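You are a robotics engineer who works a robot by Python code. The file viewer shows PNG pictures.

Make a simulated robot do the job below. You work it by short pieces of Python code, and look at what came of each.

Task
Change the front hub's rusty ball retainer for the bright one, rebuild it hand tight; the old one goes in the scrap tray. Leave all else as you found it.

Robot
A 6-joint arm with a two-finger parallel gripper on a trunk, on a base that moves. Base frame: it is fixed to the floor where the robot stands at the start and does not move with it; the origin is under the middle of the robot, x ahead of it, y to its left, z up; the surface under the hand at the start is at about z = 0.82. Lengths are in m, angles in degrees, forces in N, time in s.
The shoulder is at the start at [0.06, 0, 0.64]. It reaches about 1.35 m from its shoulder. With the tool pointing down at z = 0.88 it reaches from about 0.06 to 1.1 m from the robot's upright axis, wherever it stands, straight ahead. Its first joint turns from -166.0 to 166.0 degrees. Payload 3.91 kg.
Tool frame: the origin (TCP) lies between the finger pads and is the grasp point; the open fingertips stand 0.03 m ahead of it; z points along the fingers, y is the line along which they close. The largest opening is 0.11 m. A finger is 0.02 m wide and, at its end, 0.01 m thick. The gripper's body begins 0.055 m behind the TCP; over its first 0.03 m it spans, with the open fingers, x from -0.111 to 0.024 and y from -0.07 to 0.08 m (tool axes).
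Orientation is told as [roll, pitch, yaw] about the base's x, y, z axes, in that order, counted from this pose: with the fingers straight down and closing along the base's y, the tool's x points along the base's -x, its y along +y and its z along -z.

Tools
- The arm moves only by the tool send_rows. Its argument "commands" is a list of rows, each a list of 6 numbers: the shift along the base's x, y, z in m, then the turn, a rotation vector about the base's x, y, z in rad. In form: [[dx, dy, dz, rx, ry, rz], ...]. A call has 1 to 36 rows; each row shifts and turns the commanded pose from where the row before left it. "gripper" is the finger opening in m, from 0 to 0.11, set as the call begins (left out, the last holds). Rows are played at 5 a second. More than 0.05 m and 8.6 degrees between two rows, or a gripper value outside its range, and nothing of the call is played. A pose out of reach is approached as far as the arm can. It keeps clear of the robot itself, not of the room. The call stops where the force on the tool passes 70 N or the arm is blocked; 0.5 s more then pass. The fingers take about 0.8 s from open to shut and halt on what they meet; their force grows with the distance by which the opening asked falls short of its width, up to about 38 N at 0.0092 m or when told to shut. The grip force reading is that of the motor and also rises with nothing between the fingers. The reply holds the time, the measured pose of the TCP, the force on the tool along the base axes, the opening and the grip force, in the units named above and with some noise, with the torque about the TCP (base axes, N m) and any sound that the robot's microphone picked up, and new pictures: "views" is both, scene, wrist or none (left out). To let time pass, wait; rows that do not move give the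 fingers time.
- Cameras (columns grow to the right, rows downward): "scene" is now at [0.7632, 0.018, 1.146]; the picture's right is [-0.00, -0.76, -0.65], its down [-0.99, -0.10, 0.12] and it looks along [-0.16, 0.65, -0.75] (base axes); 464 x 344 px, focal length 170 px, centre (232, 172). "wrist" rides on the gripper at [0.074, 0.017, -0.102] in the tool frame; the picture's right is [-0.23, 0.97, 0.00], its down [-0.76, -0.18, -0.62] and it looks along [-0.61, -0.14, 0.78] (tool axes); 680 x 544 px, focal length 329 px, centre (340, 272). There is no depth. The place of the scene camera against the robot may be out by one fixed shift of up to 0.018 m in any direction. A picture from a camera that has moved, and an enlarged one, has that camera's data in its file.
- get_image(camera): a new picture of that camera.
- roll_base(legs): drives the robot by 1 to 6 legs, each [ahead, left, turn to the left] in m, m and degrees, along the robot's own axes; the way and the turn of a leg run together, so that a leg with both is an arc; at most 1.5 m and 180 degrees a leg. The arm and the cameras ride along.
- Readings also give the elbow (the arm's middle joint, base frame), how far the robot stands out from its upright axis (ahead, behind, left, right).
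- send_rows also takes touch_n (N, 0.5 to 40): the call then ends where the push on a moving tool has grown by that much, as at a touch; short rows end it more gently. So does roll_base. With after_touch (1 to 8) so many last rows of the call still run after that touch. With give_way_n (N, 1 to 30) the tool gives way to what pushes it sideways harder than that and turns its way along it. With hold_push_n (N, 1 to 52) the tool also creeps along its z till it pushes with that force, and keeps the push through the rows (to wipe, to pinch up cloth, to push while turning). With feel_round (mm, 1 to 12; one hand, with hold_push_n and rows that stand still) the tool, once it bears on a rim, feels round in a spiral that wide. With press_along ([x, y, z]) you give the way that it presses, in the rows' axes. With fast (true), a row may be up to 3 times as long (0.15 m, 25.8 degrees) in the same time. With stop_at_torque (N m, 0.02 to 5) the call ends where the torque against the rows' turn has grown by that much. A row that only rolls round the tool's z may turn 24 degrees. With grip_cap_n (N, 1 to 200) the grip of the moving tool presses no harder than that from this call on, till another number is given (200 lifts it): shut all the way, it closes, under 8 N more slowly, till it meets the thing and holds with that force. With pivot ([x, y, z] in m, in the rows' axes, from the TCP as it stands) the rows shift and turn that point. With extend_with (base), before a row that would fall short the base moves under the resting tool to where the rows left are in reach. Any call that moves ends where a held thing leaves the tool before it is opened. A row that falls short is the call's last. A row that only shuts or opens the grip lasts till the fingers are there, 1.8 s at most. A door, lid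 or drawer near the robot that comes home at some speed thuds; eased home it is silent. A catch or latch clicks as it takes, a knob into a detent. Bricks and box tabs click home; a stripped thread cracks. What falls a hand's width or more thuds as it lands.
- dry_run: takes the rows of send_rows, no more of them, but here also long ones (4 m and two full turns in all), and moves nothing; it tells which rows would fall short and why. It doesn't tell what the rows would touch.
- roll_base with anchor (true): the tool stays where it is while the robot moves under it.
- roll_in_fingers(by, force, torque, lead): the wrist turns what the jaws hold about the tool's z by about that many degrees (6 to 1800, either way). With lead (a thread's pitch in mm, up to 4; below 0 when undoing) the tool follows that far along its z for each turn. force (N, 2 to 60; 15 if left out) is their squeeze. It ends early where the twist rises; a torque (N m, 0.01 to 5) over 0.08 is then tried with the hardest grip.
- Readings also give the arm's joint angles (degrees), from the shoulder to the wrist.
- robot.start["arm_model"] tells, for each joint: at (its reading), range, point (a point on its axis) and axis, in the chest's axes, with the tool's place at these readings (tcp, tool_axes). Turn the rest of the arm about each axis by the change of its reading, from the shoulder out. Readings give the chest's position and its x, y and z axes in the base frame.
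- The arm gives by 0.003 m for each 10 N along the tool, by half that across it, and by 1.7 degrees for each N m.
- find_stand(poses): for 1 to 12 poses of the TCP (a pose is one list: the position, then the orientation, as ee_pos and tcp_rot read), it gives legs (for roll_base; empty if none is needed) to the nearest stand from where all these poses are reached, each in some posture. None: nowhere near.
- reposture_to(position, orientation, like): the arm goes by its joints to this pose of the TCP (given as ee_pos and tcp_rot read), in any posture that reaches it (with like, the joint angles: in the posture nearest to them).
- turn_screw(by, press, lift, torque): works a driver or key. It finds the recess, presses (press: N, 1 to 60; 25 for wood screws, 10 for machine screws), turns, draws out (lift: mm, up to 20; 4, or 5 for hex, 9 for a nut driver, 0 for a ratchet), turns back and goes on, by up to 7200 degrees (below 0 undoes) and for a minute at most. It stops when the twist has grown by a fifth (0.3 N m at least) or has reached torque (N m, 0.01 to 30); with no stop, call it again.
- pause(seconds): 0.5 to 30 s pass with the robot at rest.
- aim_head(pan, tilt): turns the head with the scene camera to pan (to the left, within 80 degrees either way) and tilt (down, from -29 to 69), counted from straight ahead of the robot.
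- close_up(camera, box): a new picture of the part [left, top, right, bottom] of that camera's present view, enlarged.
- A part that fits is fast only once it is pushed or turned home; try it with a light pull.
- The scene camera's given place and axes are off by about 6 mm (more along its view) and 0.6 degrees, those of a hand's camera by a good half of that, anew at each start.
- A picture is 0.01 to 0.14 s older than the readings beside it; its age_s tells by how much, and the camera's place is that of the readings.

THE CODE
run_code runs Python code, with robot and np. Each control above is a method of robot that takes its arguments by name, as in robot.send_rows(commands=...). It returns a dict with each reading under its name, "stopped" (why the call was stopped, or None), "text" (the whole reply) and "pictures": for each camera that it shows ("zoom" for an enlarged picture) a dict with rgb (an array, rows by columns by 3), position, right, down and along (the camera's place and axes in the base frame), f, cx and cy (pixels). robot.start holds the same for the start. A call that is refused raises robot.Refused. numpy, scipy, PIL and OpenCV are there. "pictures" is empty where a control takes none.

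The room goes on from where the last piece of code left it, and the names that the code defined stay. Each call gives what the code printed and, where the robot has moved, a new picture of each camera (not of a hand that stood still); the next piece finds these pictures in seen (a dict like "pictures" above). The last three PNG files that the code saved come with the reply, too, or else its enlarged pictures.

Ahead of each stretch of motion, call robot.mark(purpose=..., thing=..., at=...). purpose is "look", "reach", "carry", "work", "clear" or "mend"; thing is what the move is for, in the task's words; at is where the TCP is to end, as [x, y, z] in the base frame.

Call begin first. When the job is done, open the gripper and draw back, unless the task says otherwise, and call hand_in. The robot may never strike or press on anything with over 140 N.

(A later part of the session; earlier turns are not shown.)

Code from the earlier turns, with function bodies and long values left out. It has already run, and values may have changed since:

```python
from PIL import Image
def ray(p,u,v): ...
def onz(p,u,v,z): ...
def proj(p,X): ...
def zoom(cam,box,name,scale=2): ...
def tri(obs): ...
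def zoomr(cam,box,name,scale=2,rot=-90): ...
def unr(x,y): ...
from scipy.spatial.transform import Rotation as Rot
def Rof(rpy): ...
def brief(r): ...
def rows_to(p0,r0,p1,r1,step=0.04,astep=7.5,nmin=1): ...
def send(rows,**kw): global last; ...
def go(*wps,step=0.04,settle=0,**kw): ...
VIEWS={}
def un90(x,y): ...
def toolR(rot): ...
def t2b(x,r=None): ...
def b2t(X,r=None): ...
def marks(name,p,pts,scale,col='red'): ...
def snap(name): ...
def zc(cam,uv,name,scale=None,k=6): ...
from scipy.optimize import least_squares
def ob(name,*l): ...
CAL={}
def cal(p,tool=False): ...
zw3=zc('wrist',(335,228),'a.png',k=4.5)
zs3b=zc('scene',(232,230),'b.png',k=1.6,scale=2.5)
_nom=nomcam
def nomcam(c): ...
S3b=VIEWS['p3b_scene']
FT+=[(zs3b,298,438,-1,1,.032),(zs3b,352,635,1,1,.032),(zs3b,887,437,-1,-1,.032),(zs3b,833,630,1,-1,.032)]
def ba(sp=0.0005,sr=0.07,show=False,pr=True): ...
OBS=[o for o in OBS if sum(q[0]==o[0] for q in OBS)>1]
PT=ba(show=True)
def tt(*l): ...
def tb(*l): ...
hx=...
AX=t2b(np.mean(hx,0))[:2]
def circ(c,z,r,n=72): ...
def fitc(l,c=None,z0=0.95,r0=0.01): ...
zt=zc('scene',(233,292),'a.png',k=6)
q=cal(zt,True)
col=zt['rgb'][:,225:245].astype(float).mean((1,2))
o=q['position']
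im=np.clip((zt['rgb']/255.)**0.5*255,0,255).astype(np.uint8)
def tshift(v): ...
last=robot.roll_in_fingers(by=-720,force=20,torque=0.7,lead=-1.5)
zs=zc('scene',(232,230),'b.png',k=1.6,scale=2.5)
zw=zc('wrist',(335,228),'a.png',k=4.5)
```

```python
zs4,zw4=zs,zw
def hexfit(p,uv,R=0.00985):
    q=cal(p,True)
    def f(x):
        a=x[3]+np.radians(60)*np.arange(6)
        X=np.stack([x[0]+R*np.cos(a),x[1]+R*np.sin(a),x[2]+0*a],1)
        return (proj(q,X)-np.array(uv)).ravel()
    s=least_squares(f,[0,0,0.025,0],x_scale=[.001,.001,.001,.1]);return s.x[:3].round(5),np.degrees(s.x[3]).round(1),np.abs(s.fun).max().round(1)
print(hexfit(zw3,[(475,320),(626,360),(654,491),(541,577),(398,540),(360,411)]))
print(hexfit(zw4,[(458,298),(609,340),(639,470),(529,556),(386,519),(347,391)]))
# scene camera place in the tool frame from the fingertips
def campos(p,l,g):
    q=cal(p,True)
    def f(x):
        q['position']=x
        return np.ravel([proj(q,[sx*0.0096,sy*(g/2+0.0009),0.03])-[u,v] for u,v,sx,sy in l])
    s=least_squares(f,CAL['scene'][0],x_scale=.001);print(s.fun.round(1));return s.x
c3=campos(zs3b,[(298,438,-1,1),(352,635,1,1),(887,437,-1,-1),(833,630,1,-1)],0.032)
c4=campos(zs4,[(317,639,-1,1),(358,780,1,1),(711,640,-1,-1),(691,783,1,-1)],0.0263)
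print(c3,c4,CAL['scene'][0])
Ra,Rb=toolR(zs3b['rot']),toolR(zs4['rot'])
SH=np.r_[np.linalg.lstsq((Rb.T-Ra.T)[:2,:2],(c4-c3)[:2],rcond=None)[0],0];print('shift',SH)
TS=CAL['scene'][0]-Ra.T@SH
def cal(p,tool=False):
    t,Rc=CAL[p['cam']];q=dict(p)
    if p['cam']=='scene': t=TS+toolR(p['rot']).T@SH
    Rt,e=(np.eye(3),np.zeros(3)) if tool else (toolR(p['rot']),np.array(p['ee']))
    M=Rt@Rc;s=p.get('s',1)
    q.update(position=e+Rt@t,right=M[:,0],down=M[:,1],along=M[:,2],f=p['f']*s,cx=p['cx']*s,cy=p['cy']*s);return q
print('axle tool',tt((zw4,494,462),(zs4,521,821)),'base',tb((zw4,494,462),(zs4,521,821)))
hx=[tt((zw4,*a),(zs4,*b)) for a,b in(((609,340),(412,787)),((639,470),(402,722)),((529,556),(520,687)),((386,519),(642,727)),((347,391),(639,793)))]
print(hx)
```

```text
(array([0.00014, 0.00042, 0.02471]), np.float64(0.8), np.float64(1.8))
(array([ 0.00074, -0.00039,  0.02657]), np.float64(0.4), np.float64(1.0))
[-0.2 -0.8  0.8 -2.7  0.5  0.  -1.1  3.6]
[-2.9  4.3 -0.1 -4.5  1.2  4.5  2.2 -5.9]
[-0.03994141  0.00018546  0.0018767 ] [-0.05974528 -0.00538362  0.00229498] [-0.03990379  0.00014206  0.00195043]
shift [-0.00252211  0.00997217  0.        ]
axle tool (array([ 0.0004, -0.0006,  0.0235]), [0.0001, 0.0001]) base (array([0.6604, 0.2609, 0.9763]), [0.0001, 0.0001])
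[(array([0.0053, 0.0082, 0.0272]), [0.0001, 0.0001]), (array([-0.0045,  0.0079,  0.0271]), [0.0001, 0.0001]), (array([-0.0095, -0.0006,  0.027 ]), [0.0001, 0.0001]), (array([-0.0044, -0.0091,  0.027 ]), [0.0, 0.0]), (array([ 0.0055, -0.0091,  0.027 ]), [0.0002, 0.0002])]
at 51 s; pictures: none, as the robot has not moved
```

```python
def spin(deg):
    n=int(np.ceil(abs(deg)/23));return [[0,0,0,0,0,np.radians(deg/n)]]*n
Z=[[0]*6]
send([list(tshift([0.0003,-0.0003,0.0042]))+[0,0,0]]+spin(-180.4)+Z*2)
last=robot.roll_in_fingers(by=-1800,force=15,lead=-1.0);brief(last)
zs=zc('scene',(232,260),'b.png',k=1.6,scale=2.5)
zw=zc('wrist',(335,228),'a.png',k=4.5)
```

```text
t 53.1 pos [0.6592, 0.261, 0.9958] rot [-0.2, 0.0, -60.3] F [-0.4, -0.5, -0.5] M [0.0, 0.0, 0.03] gap 0.0263 gf 0.0 stopped None
   > mean force: [-0.16, -0.23, -0.11]
   > joints allow a turn about the tool's z of: [80.0, -250.0]
t 86.1 pos [0.6613, 0.2612, 1.0038] rot [-0.2, -0.7, 169.9] F [0.4, 0.3, -0.7] M [-0.01, -0.01, 0.0] gap 0.0165 gf 14.6 stopped it has come off its thread and is still held
   > fingers rolled: -770.0
   > strokes: 5
   > stopped: it has come off its thread and is still held
at 86 s; pictures: scene, wrist, b.png, a.png
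```

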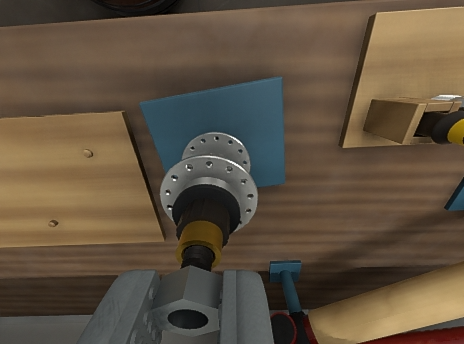

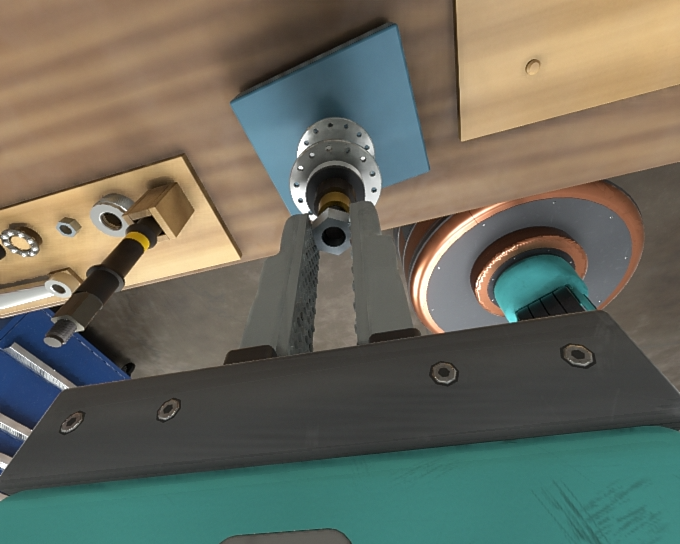

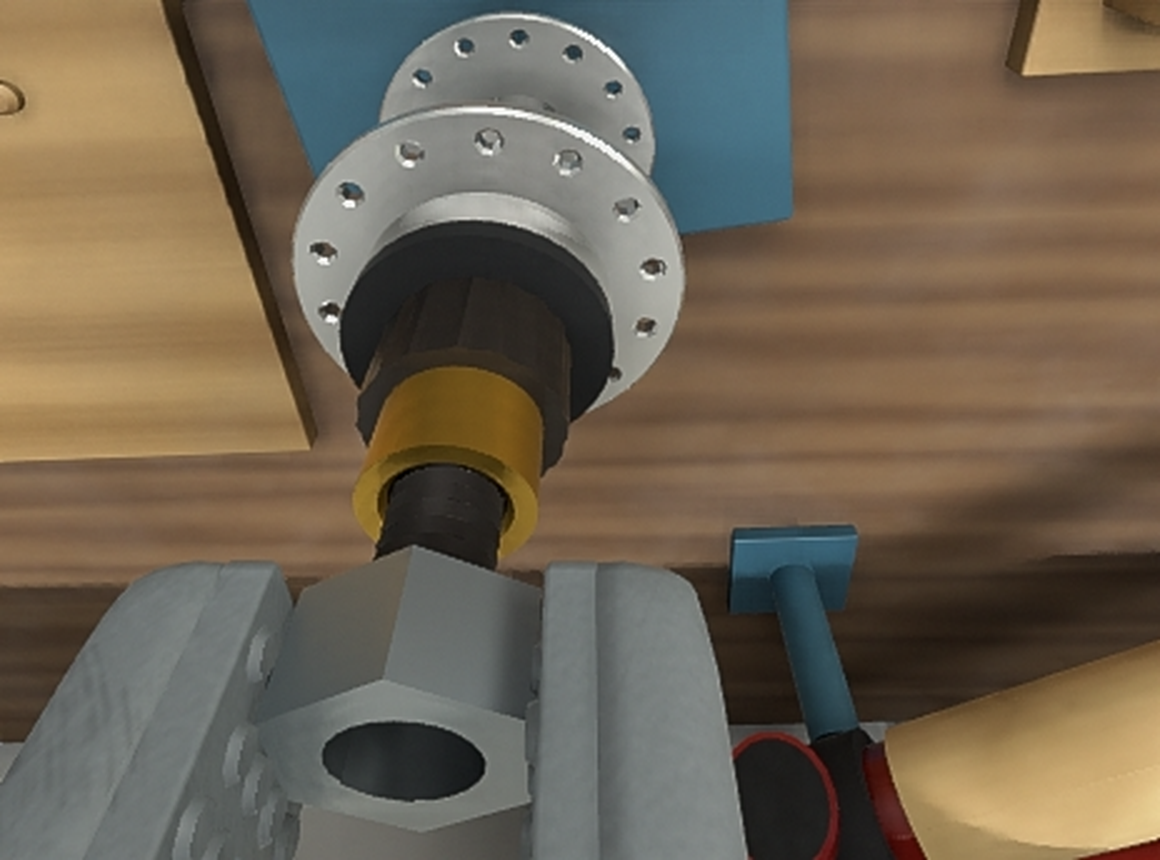

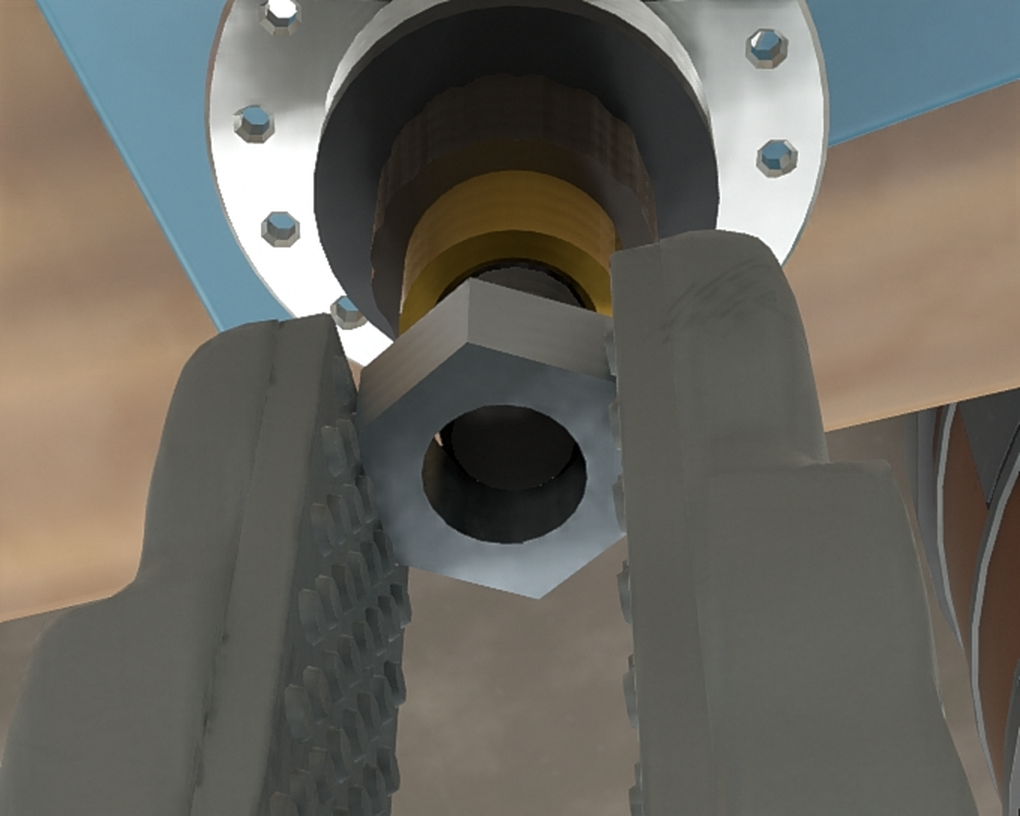

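```python
print('nut top',tt((zw,504,473),(zs,403,760)),tt((zw,539,599),(zs,383,678)),tt((zw,468,343),(zs,421,831)))
robot.mark(purpose='carry',thing='front hub locknut',at=[0.615,0.03,0.858])
p=last['ee_pos']
go(([p[0],p[1],1.022],last['tcp_rot'],0.01),([0.625,0.06,1.0],[0,0,115],0.04),([0.615,0.03,0.872],[0,0,110],0.035),settle=1)
zs=zc('scene',(232,260),'b.png',k=1.6,scale=2.5)
send([[0,0,-0.002,0,0,0]]*10,touch_n=2)
```

```text
nut top (array([-0.0002,  0.    ,  0.0229]), [0.0, 0.0]) (array([-0.0102, -0.0001,  0.0229]), [0.0001, 0.0001]) (array([0.0095, 0.    , 0.0226]), [0.0001, 0.0001])
t 89.8 pos [0.6152, 0.0279, 0.8707] rot [0.2, 0.3, 110.3] F [-0.3, -0.5, -0.5] M [-0.02, 0.01, -0.01] gap 0.016 gf 38.4 stopped None
   > joints allow a turn about the tool's z of: [280.0, -60.0]
t 91.8 pos [0.6135, 0.0281, 0.8595] rot [0.2, 0.2, 110.3] F [1.2, -0.4, 0.0] M [-0.02, -0.04, -0.01] gap 0.016 gf 38.3 stopped stopped in row 8: the force on the tool changed by as much as was asked; the commanded pose now lies on the row's line, as far along as the tool got
   > joints allow a turn about the tool's z of: [280.0, -60.0]
   > stopped in row 8: the force on the tool changed by as much as was asked; the commanded pose now lies on the row's line, as far along as the tool got
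at 92 s; pictures: scene, wrist, b.png
```

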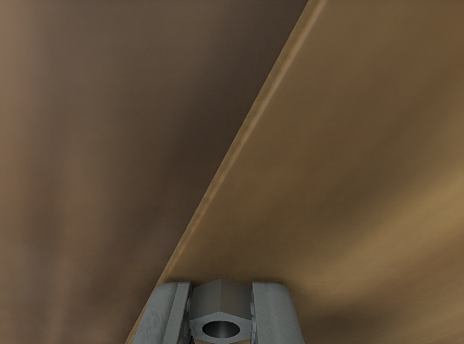

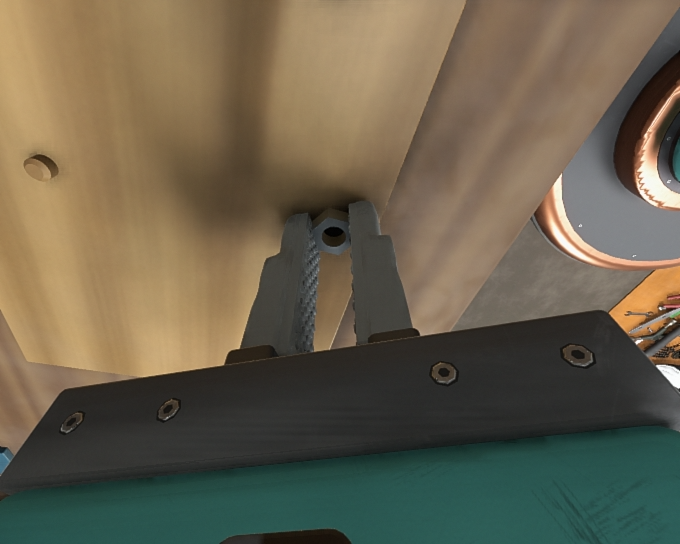

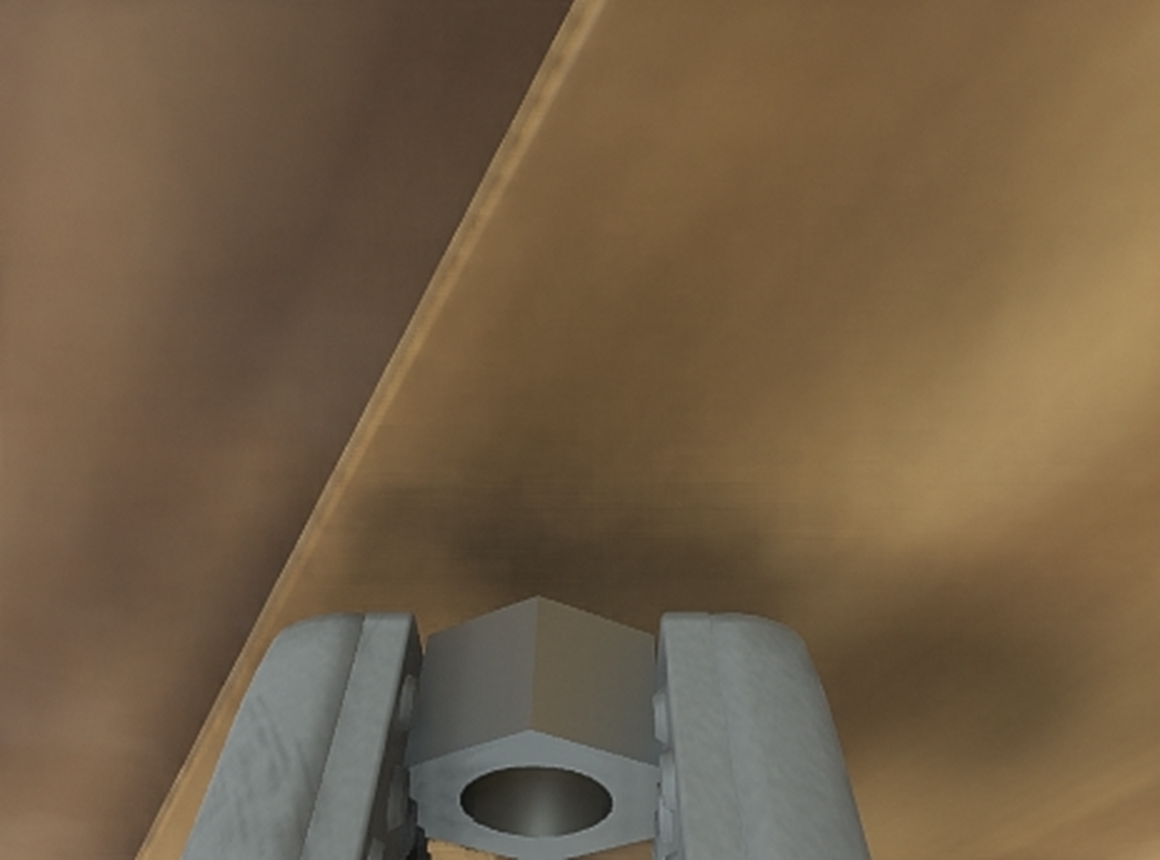

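```python
NUT=dict(pos=[0.6143,0.028,0.8595],yaw=110.3)
HX,HY=0.6602,0.2611
robot.mark(purpose='clear',thing='front hub locknut',at=[0.614,0.028,0.89])
send(Z*2,gripper=0.03)
zn=zc('wrist',(335,228),'c.png',k=4.5)
robot.mark(purpose='reach',thing='front hub spacer',at=[HX,HY,0.985])
p=last['ee_pos']
go(([p[0],p[1],0.89],last['tcp_rot'],0.02),([0.64,0.14,1.025],[0,0,85],0.04),([HX,HY,1.025],[0,0,60],0.035),([HX,HY,0.9855],[0,0,60],0.012),settle=2)
zs=zc('scene',(232,260),'b.png',k=1.6,scale=2.5)
zw=zc('wrist',(335,228),'a.png',k=4.5)
```

```text
t 92.6 pos [0.6137, 0.0283, 0.8597] rot [0.2, 0.2, 110.3] F [0.7, 0.1, -0.5] M [0.0, 0.04, -0.01] gap 0.0301 gf 0.1 stopped None
   > mean force: [0.21, 0.22, 0.15]
   > joints allow a turn about the tool's z of: [280.0, -60.0]
t 96.7 pos [0.6619, 0.2618, 0.9854] rot [-0.2, 0.2, 59.8] F [-0.1, -0.5, -0.5] M [-0.03, 0.0, 0.0] gap 0.0301 gf 0.1 stopped None
   > mean force: [-0.03, 0.08, 0.14]
   > joints allow a turn about the tool's z of: [200.0, -130.0]
at 97 s; pictures: scene, wrist, c.png, b.png, a.png
```

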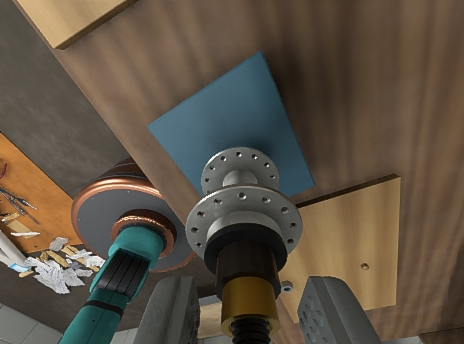

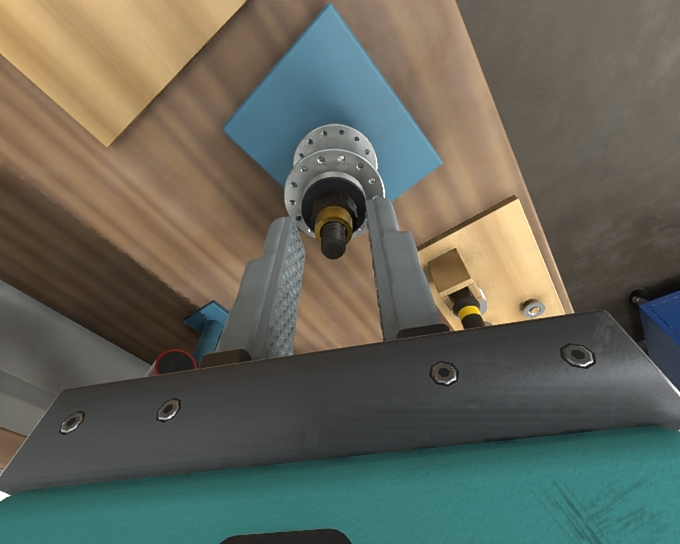

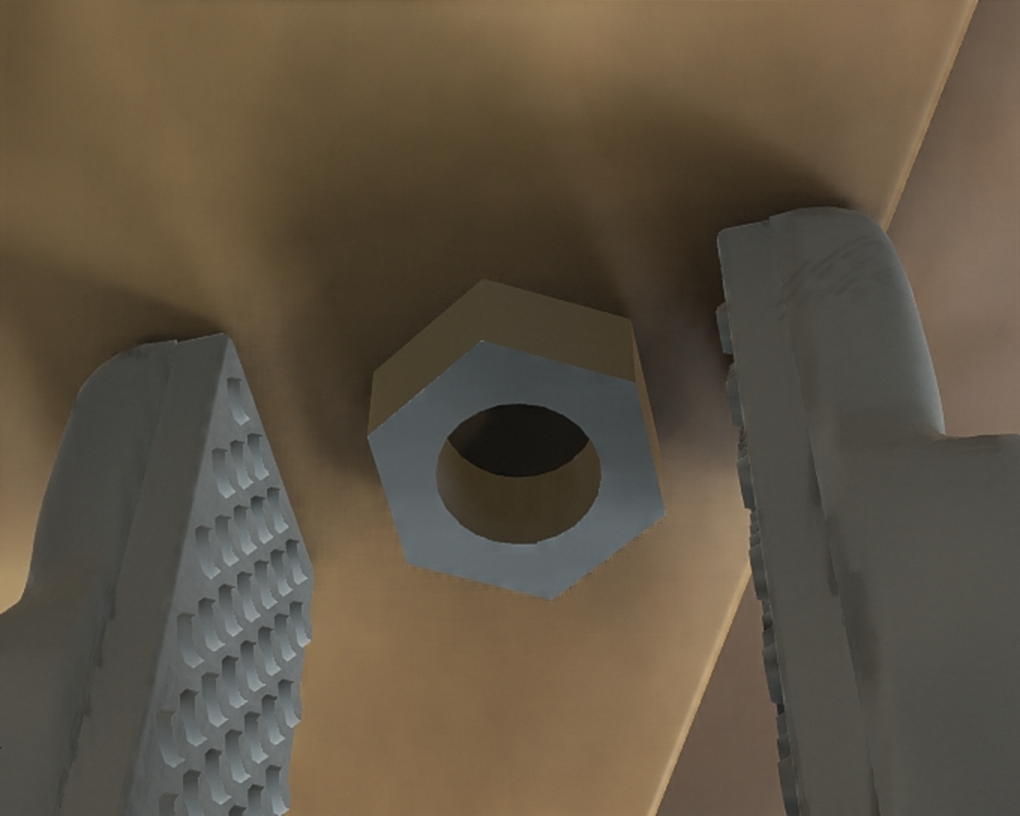

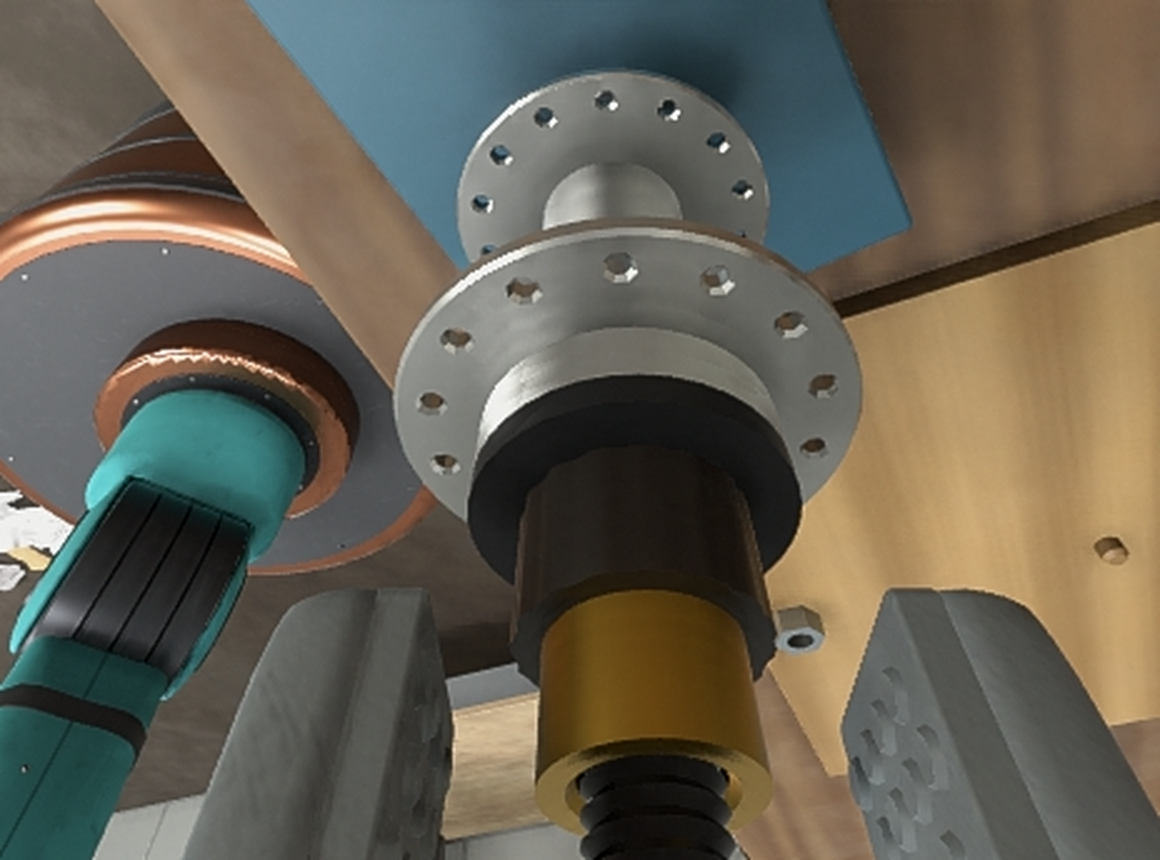

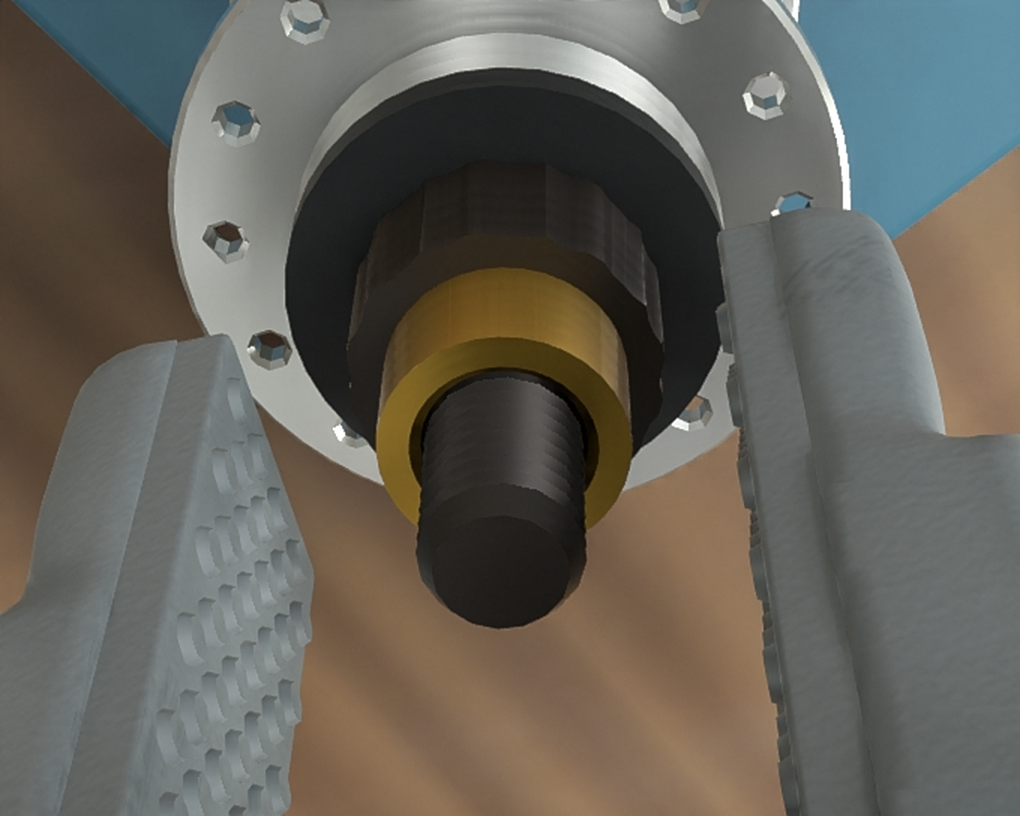

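```python
def fitc(l,z0=None,r=None,z=None,name=''):
    pts=[(cal(p),u,v) for p,uv in l for u,v in uv]
    z0=z if z is not None else (z0 if z0 is not None else last['ee_pos'][2]-0.025)
    c0=np.mean([onz(q,u,v,z0) for q,u,v in pts],0)
    def f(x):
        o=[np.linalg.norm(onz(q,u,v,x[2])[:2]-x[:2])-x[3] for q,u,v in pts]
        if r is not None:o.append(10*(x[3]-r))
        if z is not None:o.append(10*(x[2]-z))
        return o
    s=least_squares(f,[c0[0],c0[1],z0,r or 0.01],x_scale=0.001)
    p=l[0][0]
    print(name,'base',s.x[:3].round(4),'r',s.x[3].round(4),'rel',(s.x[:3]-p['ee']).round(4),'tool',(toolR(p['rot']).T@(s.x[:3]-p['ee'])).round(4),'err',np.abs(s.fun).max().round(4))
    return s.x[:3]
c=fitc([(zw,[(505,337),(377,455),(633,445),(415,525),(595,523),(420,368),(595,368)]),(zs,[(652,738),(535,790),(772,790),(575,832),(738,829)])],name='spacer top')
o,d=ray(cal(zw),501,571);print('axle top',onz(cal(zw),501,571,c[2]+0.0134))
d=c-np.array(last['ee_pos']);print(d)
```

```text
spacer top base [0.6608 0.2606 0.9626] r 0.008 rel [-0.0011 -0.0012 -0.0228] tool [0.0015 0.0004 0.0228] err 0.0002
axle top [0.66067719 0.26049945 0.976039  ]
[-0.00108395 -0.0012066  -0.022761  ]
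at 97 s; pictures: none, as the robot has not moved
```

```python
send([[-0.0011,-0.0012,-0.0004,0,0,0]]+Z*5,gripper=0,grip_cap_n=15)
robot.mark(purpose='carry',thing='front hub spacer',at=[0.63,0.082,0.86])
send([[0,0,0.002,0,0,0],[0,0,0.004,0,0,0]]+[[0,0,0.007,0,0,0]]*4)
zs=zc('scene',(232,260),'b.png',k=1.6,scale=2.5)
```

```text
t 98.0 pos [0.6607, 0.2611, 0.9852] rot [-0.1, 0.1, 59.8] F [0.5, 0.3, 1.5] M [0.0, 0.02, 0.03] gap 0.0152 gf 14.7 stopped None
   > mean force: [-0.2, 0.05, 0.67]
   > joints allow a turn about the tool's z of: [200.0, -130.0]
t 99.6 pos [0.6596, 0.2608, 1.0192] rot [-0.1, 0.1, 59.8] F [-0.2, -0.3, -0.5] M [0.02, -0.03, 0.0] gap 0.0152 gf 14.4 stopped None
   > joints allow a turn about the tool's z of: [200.0, -130.0]
at 100 s; pictures: scene, wrist, b.png
```

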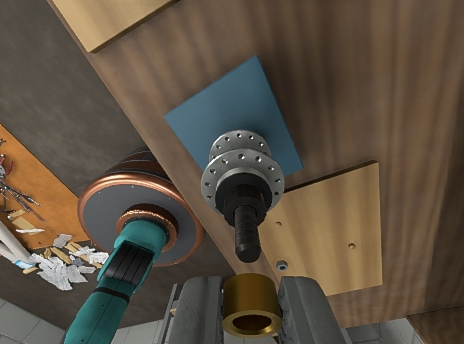

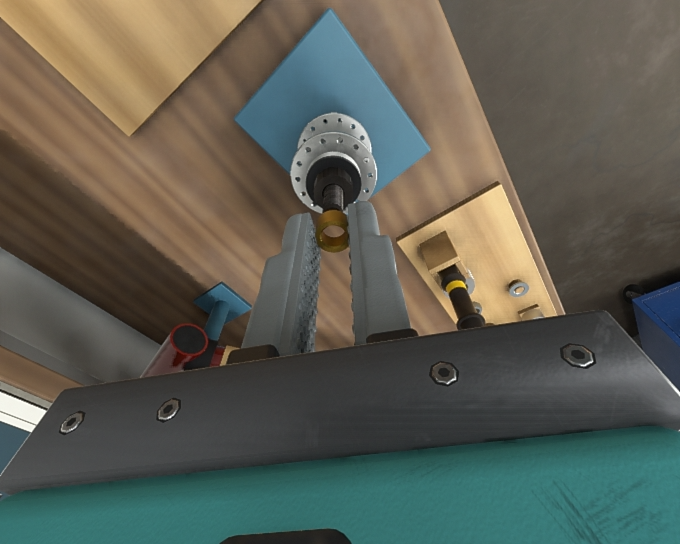

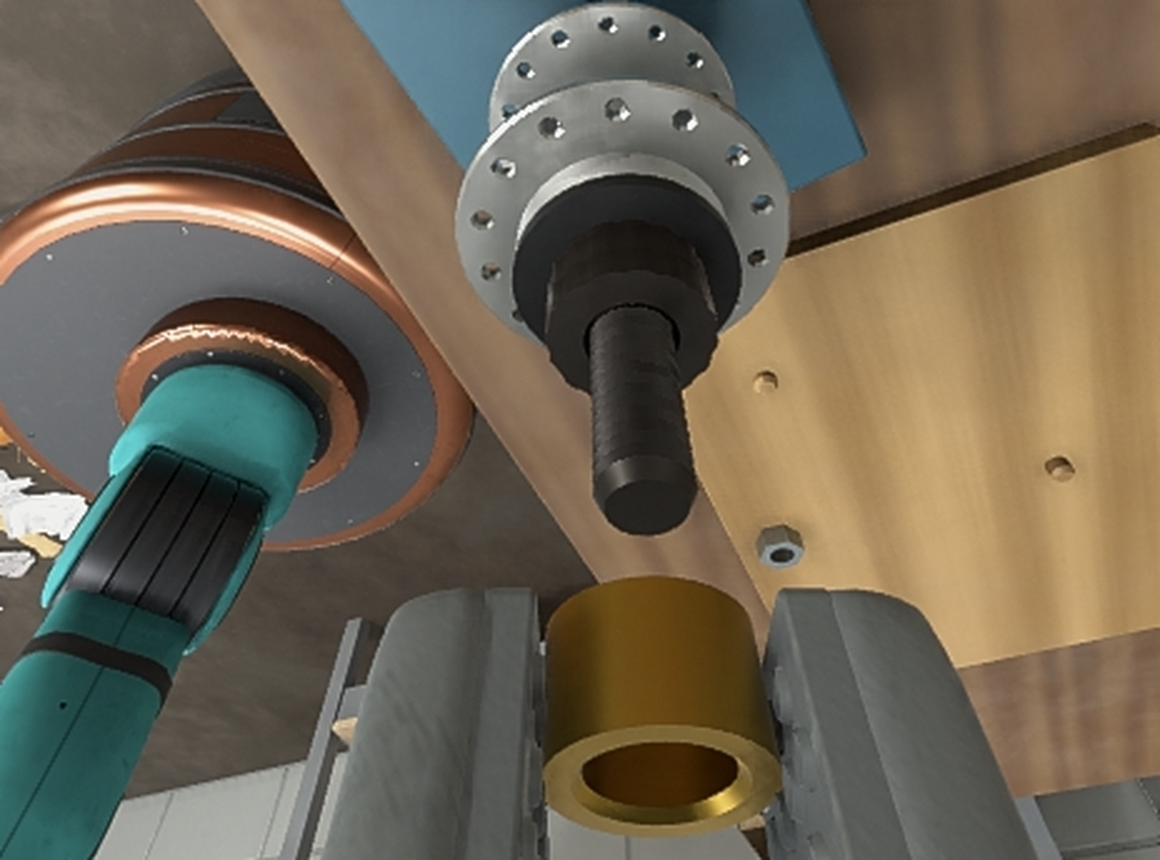

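```python
go(([0.635,0.11,0.99],[0,0,25],0.04),([0.63,0.08,0.868],[0,0,10],0.035),settle=1)
send([[0,0,-0.002,0,0,0]]*6,touch_n=2.5)
assert last['stopped']
SPC=dict(pos=last['ee_pos'],yaw=last['tcp_rot'][2])
robot.mark(purpose='clear',thing='front hub spacer',at=[0.63,0.08,0.89])
send(Z*2,gripper=0.034)
zsp=zc('wrist',(335,228),'c.png',k=4.5)
robot.mark(purpose='reach',thing='front hub cone',at=[HX,HY,0.9745])
p=last['ee_pos']
go(([p[0],p[1],0.89],last['tcp_rot'],0.02),([0.645,0.15,1.025],[0,0,-15],0.04),([HX,HY,1.025],[0,0,-45],0.035),([HX,HY,0.9748],[0,0,-45],0.014),settle=2)
zs=zc('scene',(232,230),'b.png',k=1.4,scale=2.5)
zw=zc('wrist',(335,228),'a.png',k=4.5)
```

```text
t 103.0 pos [0.6291, 0.08, 0.8678] rot [0.0, -0.3, 10.1] F [0.1, 0.0, -0.7] M [0.02, 0.0, -0.02] gap 0.0152 gf 13.6 stopped None
   > joints allow a turn about the tool's z of: [170.0, -170.0]
t 104.6 pos [0.6297, 0.079, 0.8605] rot [0.0, -0.3, 10.1] F [0.1, -0.1, 0.7] M [-0.01, 0.0, -0.05] gap 0.0152 gf 14.3 stopped stopped in row 6: the force on the tool changed by as much as was asked; the commanded pose now lies on the row's line, as far along as the tool got
   > joints allow a turn about the tool's z of: [170.0, -170.0]
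   > stopped in row 6: the force on the tool changed by as much as was asked; the commanded pose now lies on the row's line, as far along as the tool got
t 105.4 pos [0.6307, 0.0801, 0.8601] rot [0.0, -0.4, 10.1] F [0.0, -0.2, -0.4] M [0.04, 0.0, -0.01] gap 0.0344 gf 0.1 stopped None
   > mean force: [0.31, -0.05, 0.11]
   > joints allow a turn about the tool's z of: [170.0, -170.0]
t 110.2 pos [0.6614, 0.2608, 0.9738] rot [-0.1, 0.0, -45.1] F [-0.6, -1.0, 0.5] M [0.03, 0.03, -0.01] gap 0.0344 gf 0.0 stopped None
   > mean force: [0.25, 0.04, -0.18]
   > joints allow a turn about the tool's z of: [100.0, -240.0]
at 110 s; pictures: scene, wrist, c.png, b.png, a.png
```

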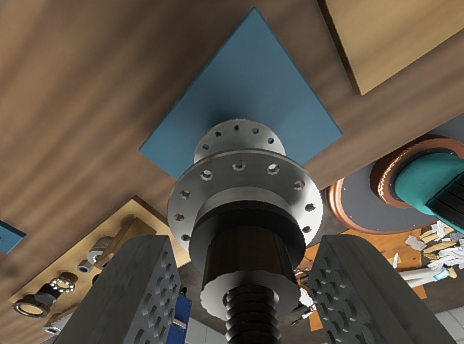

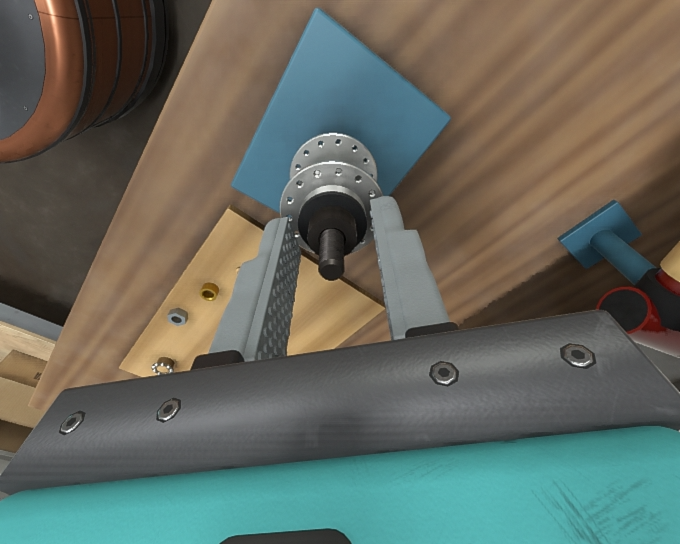

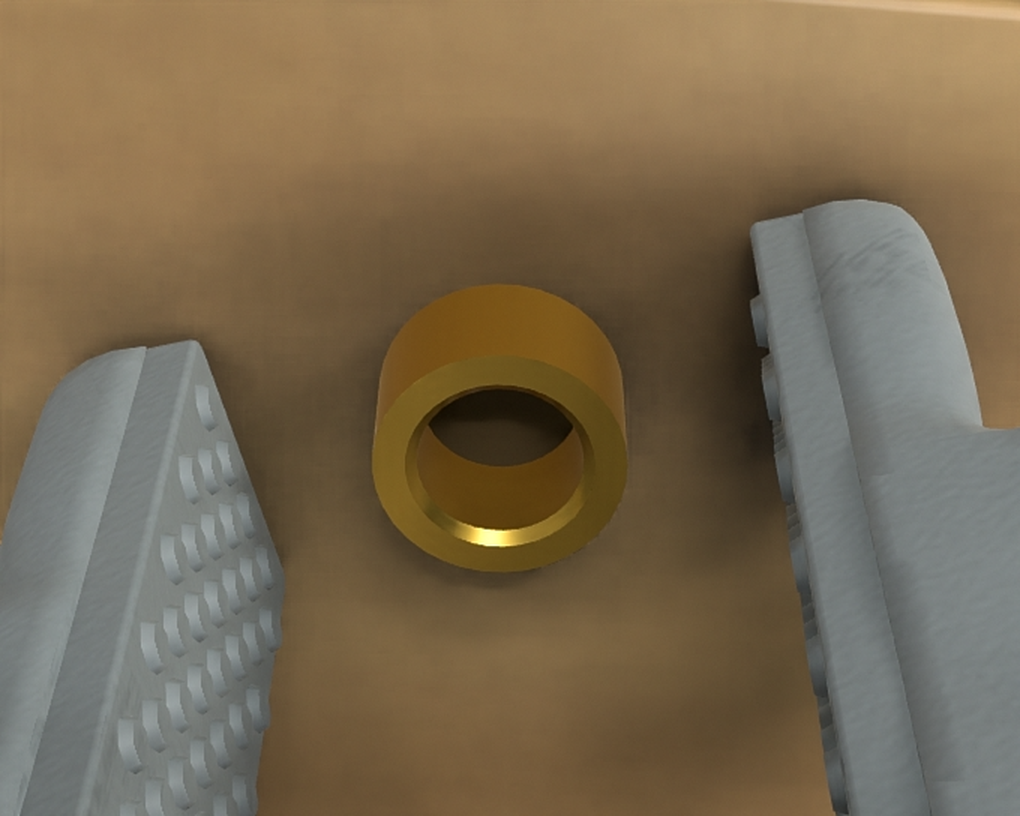

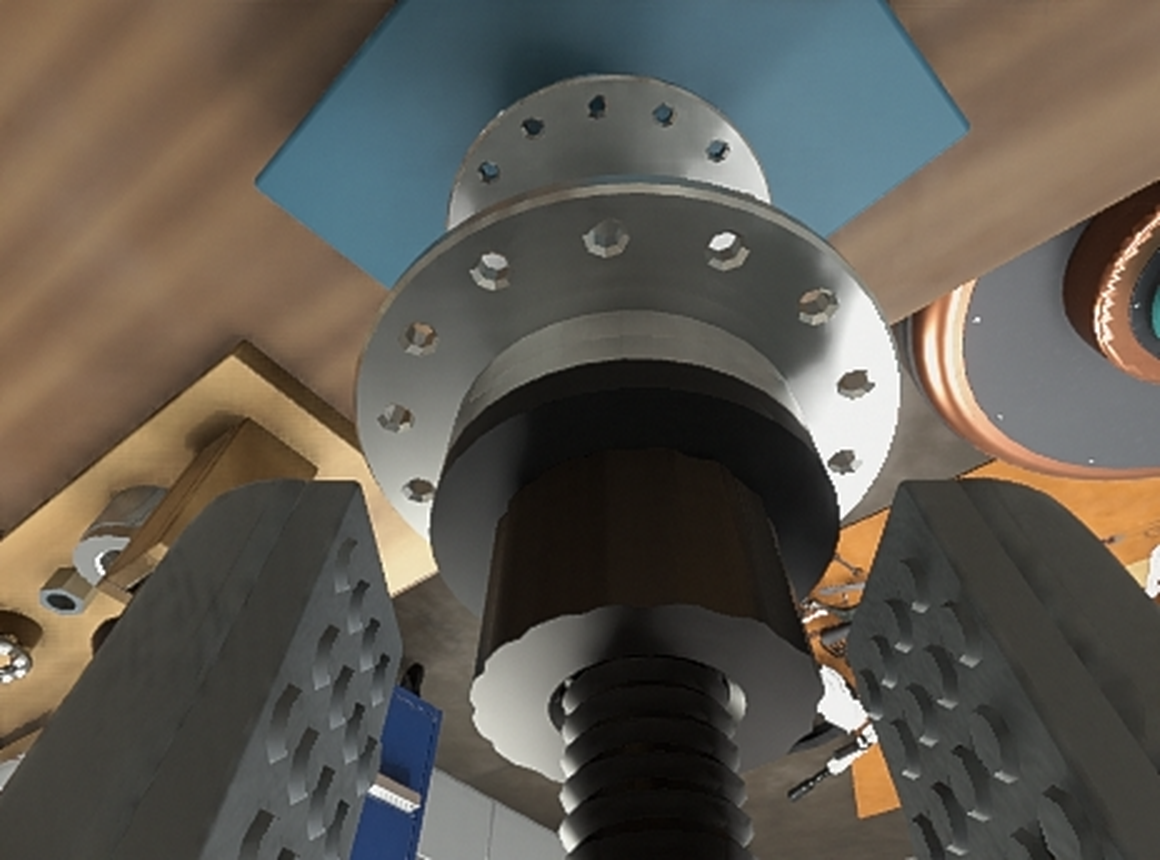

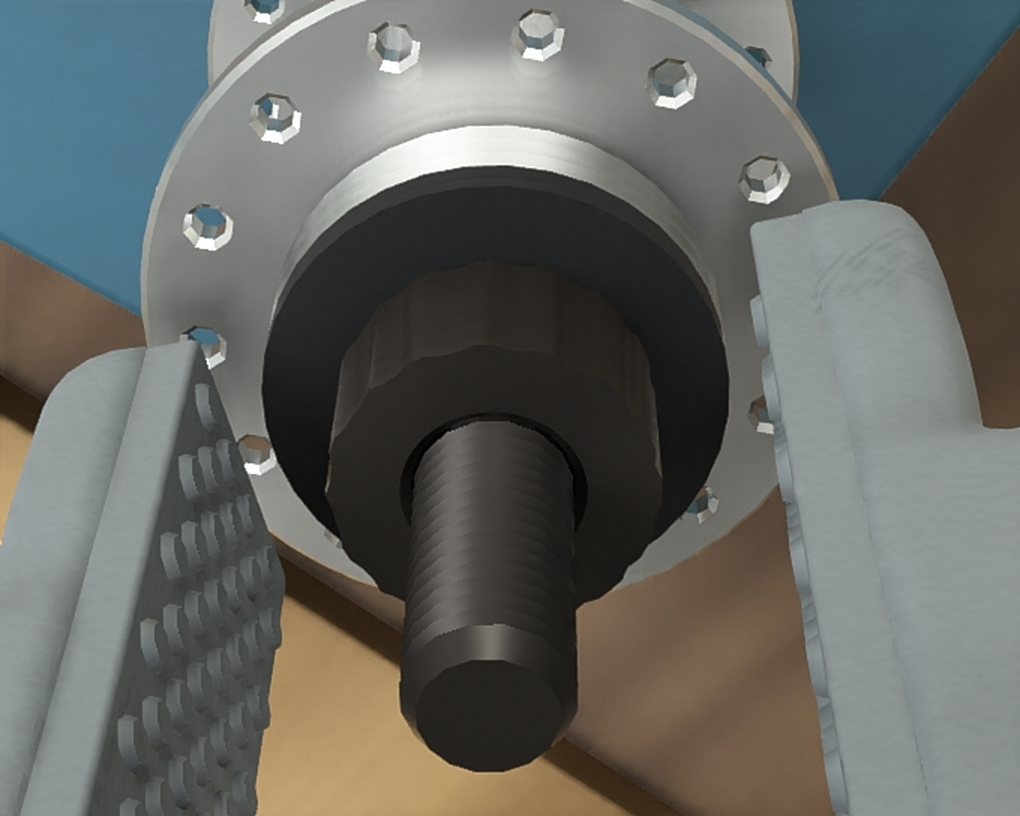

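```python
zsC0,zwC0=zs,zw
c=fitc([(zw,[(495,186),(263,390),(728,390),(310,510),(685,505),(340,238),(650,238)]),(zs,[(635,390),(431,530),(840,530),(460,603),(815,597)])],z0=0.942,name='cap top')
c2=fitc([(zw,[(490,345),(327,490),(662,490),(380,591),(620,580),(366,393),(615,386)]),(zs,[(640,604),(471,690),(822,690),(505,755),(790,750)])],z0=0.953,name='cone top')
c3=fitc([(zw,[(490,659),(416,712),(563,712),(490,772),(438,674),(541,674)])],z=0.9758+(c[2]-0.942),name='axle top')
fitc([(zw,[(209,60),(799,70)]),(zs,[(607,78),(450,200),(769,190),(510,112),(705,105)])],z0=0.89,name='lower flange')
fitc([(zsp,[(500,356),(373,462),(628,460),(500,572),(410,388),(590,538)])],r=0.008,name='spacer on board')
```

```text
cap top base [0.6609 0.2602 0.9421] r 0.0155 rel [-0.0005 -0.0006 -0.0317] tool [-0.0001 -0.0007  0.0317] err 0.0004
cone top base [0.6611 0.2602 0.9528] r 0.0105 rel [-0.0003 -0.0006 -0.021 ] tool [-0.0002 -0.0006  0.021 ] err 0.0002
axle top base [0.6609 0.2606 0.9759] r 0.004 rel [-0.0005 -0.0002  0.0021] tool [ 0.0002 -0.0004 -0.0021] err 0.0001
lower flange base [0.6609 0.2603 0.8899] r 0.0249 rel [-0.0005 -0.0005 -0.0839] tool [-0.     -0.0006  0.0839] err 0.0001
spacer on board base [0.6304 0.08   0.8374] r 0.008 rel [-0.0003 -0.0001 -0.0227] tool [ 0.0004 -0.0001  0.0226] err 0.0001
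at 110 s; pictures: none, as the robot has not moved
```

```python
robot.mark(purpose='work',thing='front hub cone',at=[0.6608,0.2605,0.98])
send([[-0.0005,-0.0005,0.0002,0,0,0]]+Z,gripper=0.029,grip_cap_n=200)
last=robot.roll_in_fingers(by=-1800,force=18,torque=0.7,lead=-1.0);brief(last)
zs=zc('scene',(232,250),'b.png',k=1.4,scale=2.5)
zw=zc('wrist',(335,228),'a.png',k=4.5)
```

```text
t 111.0 pos [0.6595, 0.261, 0.975] rot [-0.2, -0.1, -45.1] F [-0.4, 0.6, -0.5] M [0.02, 0.01, 0.0] gap 0.0292 gf 0.0 stopped None
   > joints allow a turn about the tool's z of: [100.0, -240.0]
t 170.1 pos [0.6614, 0.2591, 0.9806] rot [0.2, 0.7, 174.4] F [0.1, 0.3, 0.5] M [0.03, -0.01, 0.01] gap 0.032 gf 0.1 stopped None
   > mean force: [0.15, -0.01, -2.0]
   > fingers rolled: -1300.0
   > strokes: 9
at 170 s; pictures: scene, wrist, b.png, a.png
```

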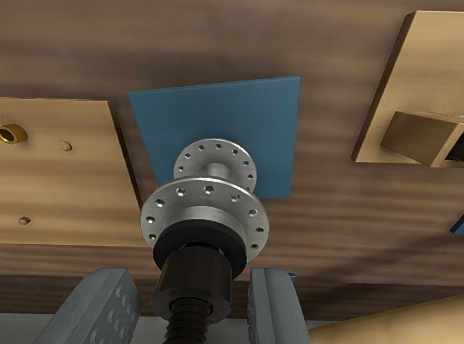

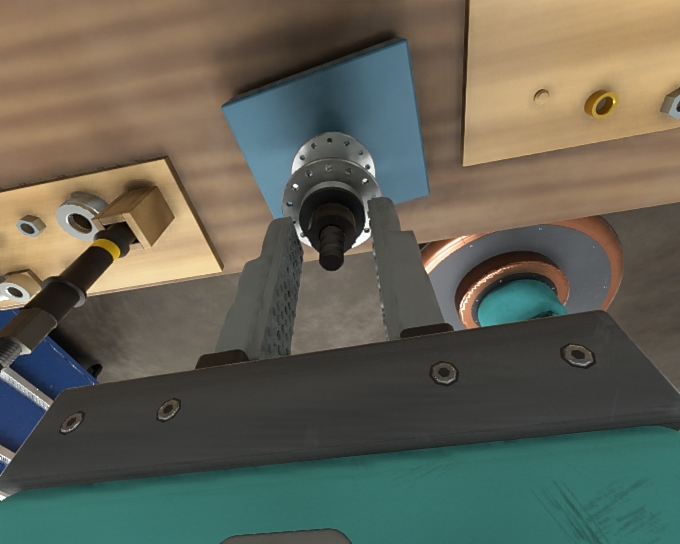

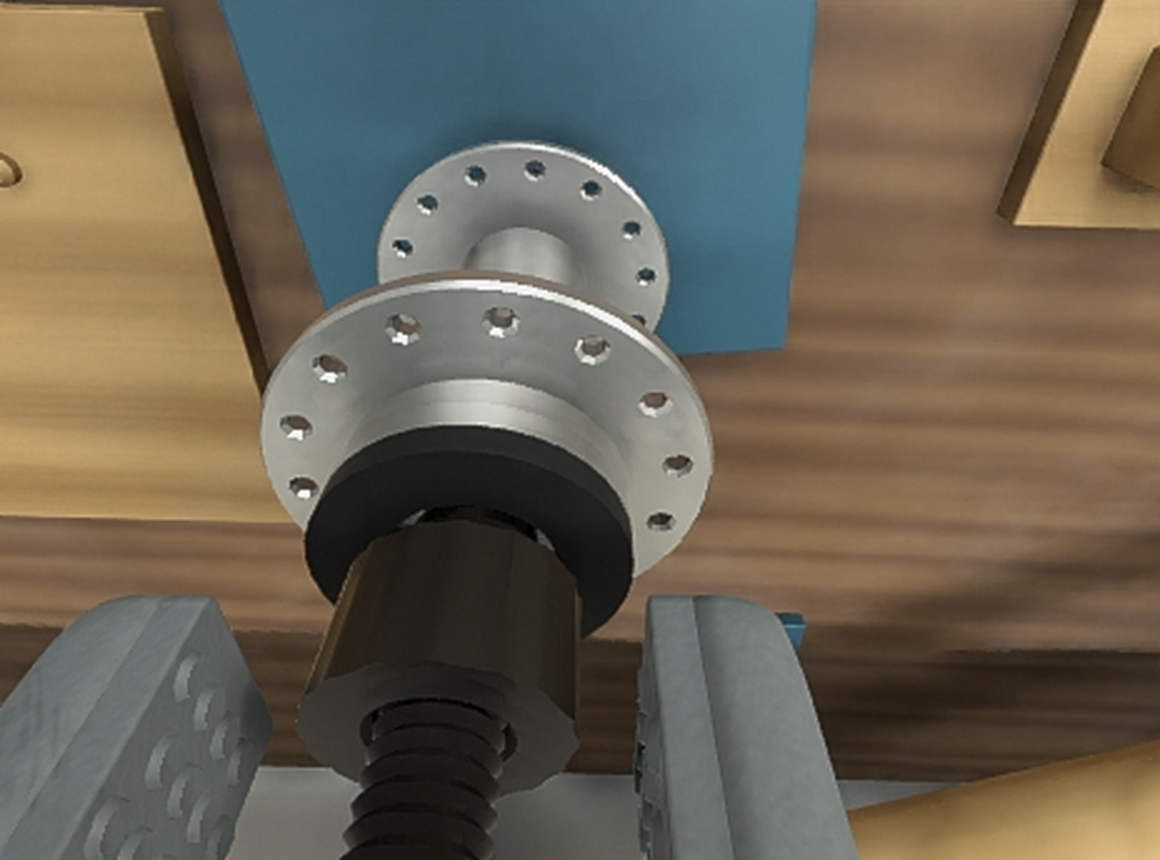

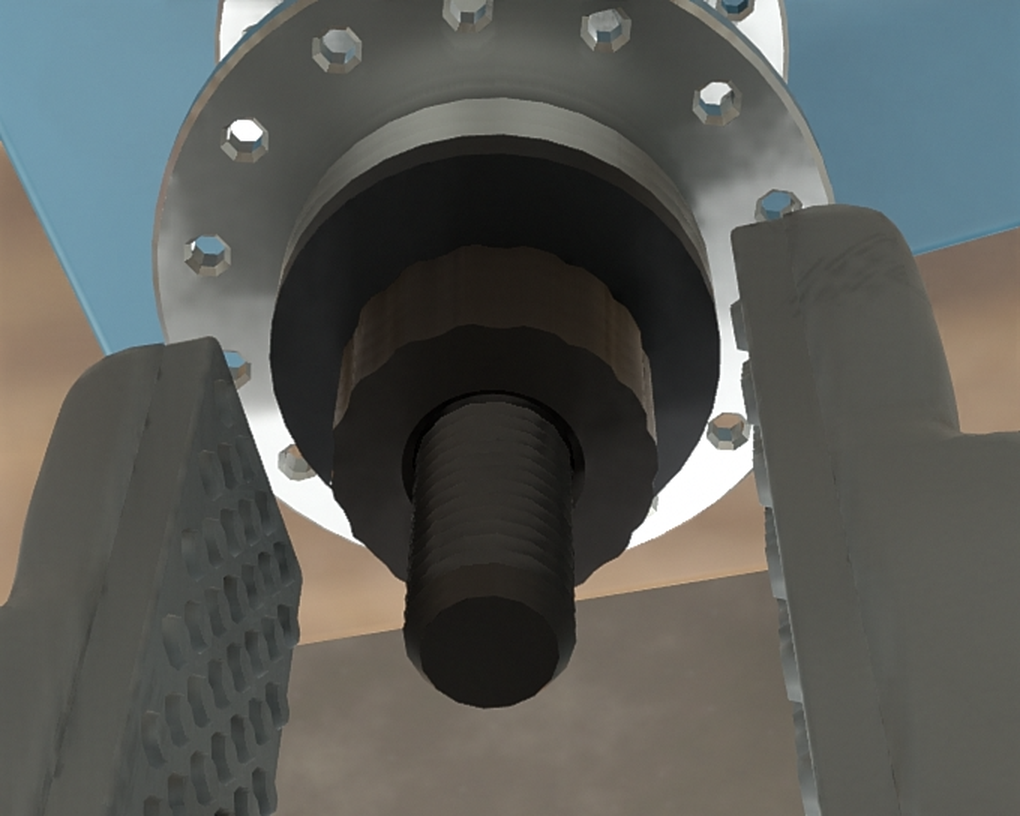

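```python
c=fitc([(zw,[(497,154),(271,355),(720,350),(310,462),(680,465),(345,205),(650,208)]),(zs,[(470,452),(305,545),(633,570),(333,603),(590,632)])],z0=0.942,name='cap top')
c2=fitc([(zw,[(495,325),(334,450),(658,460),(383,562),(610,558),(375,368),(622,372)]),(zs,[(440,663),(298,716),(579,735),(325,760),(545,783)])],z0=0.956,name='cone top')
d=c2-np.array(last['ee_pos'])+[0,0,0.021]
print(d)
assert np.abs(d).max()<0.004
send([list(d)+[0,0,0]]+spin(-180)+Z*2)
last=robot.roll_in_fingers(by=-1080,force=15,lead=-1.0);brief(last)
zs=zc('scene',(232,250),'b.png',k=1.4,scale=2.5)
zw=zc('wrist',(335,228),'a.png',k=4.5)
```

```text
cap top base [0.6611 0.2599 0.9424] r 0.0154 rel [-0.0003  0.0008 -0.0382] tool [-0.0009 -0.0009  0.0382] err 0.0001
cone top base [0.6611 0.2599 0.956 ] r 0.0104 rel [-0.0003  0.0008 -0.0246] tool [-0.0007 -0.0009  0.0246] err 0.0003
[-0.00027986  0.00079911 -0.00358181]
t 172.4 pos [0.6598, 0.2617, 0.9775] rot [0.0, 1.1, -5.6] F [0.6, 0.1, -0.2] M [0.02, -0.02, -0.04] gap 0.032 gf 0.1 stopped None
   > mean force: [-0.31, -0.15, 0.03]
   > joints allow a turn about the tool's z of: [140.0, -200.0]
t 209.5 pos [0.6611, 0.2603, 0.9838] rot [0.1, -0.7, 174.6] F [-0.1, 0.0, -0.8] M [0.0, 0.0, -0.02] gap 0.02 gf 13.8 stopped it has come off its thread and is still held
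   > fingers rolled: -900.0
   > strokes: 6
   > stopped: it has come off its thread and is still held
at 210 s; pictures: scene, wrist, b.png, a.png
```

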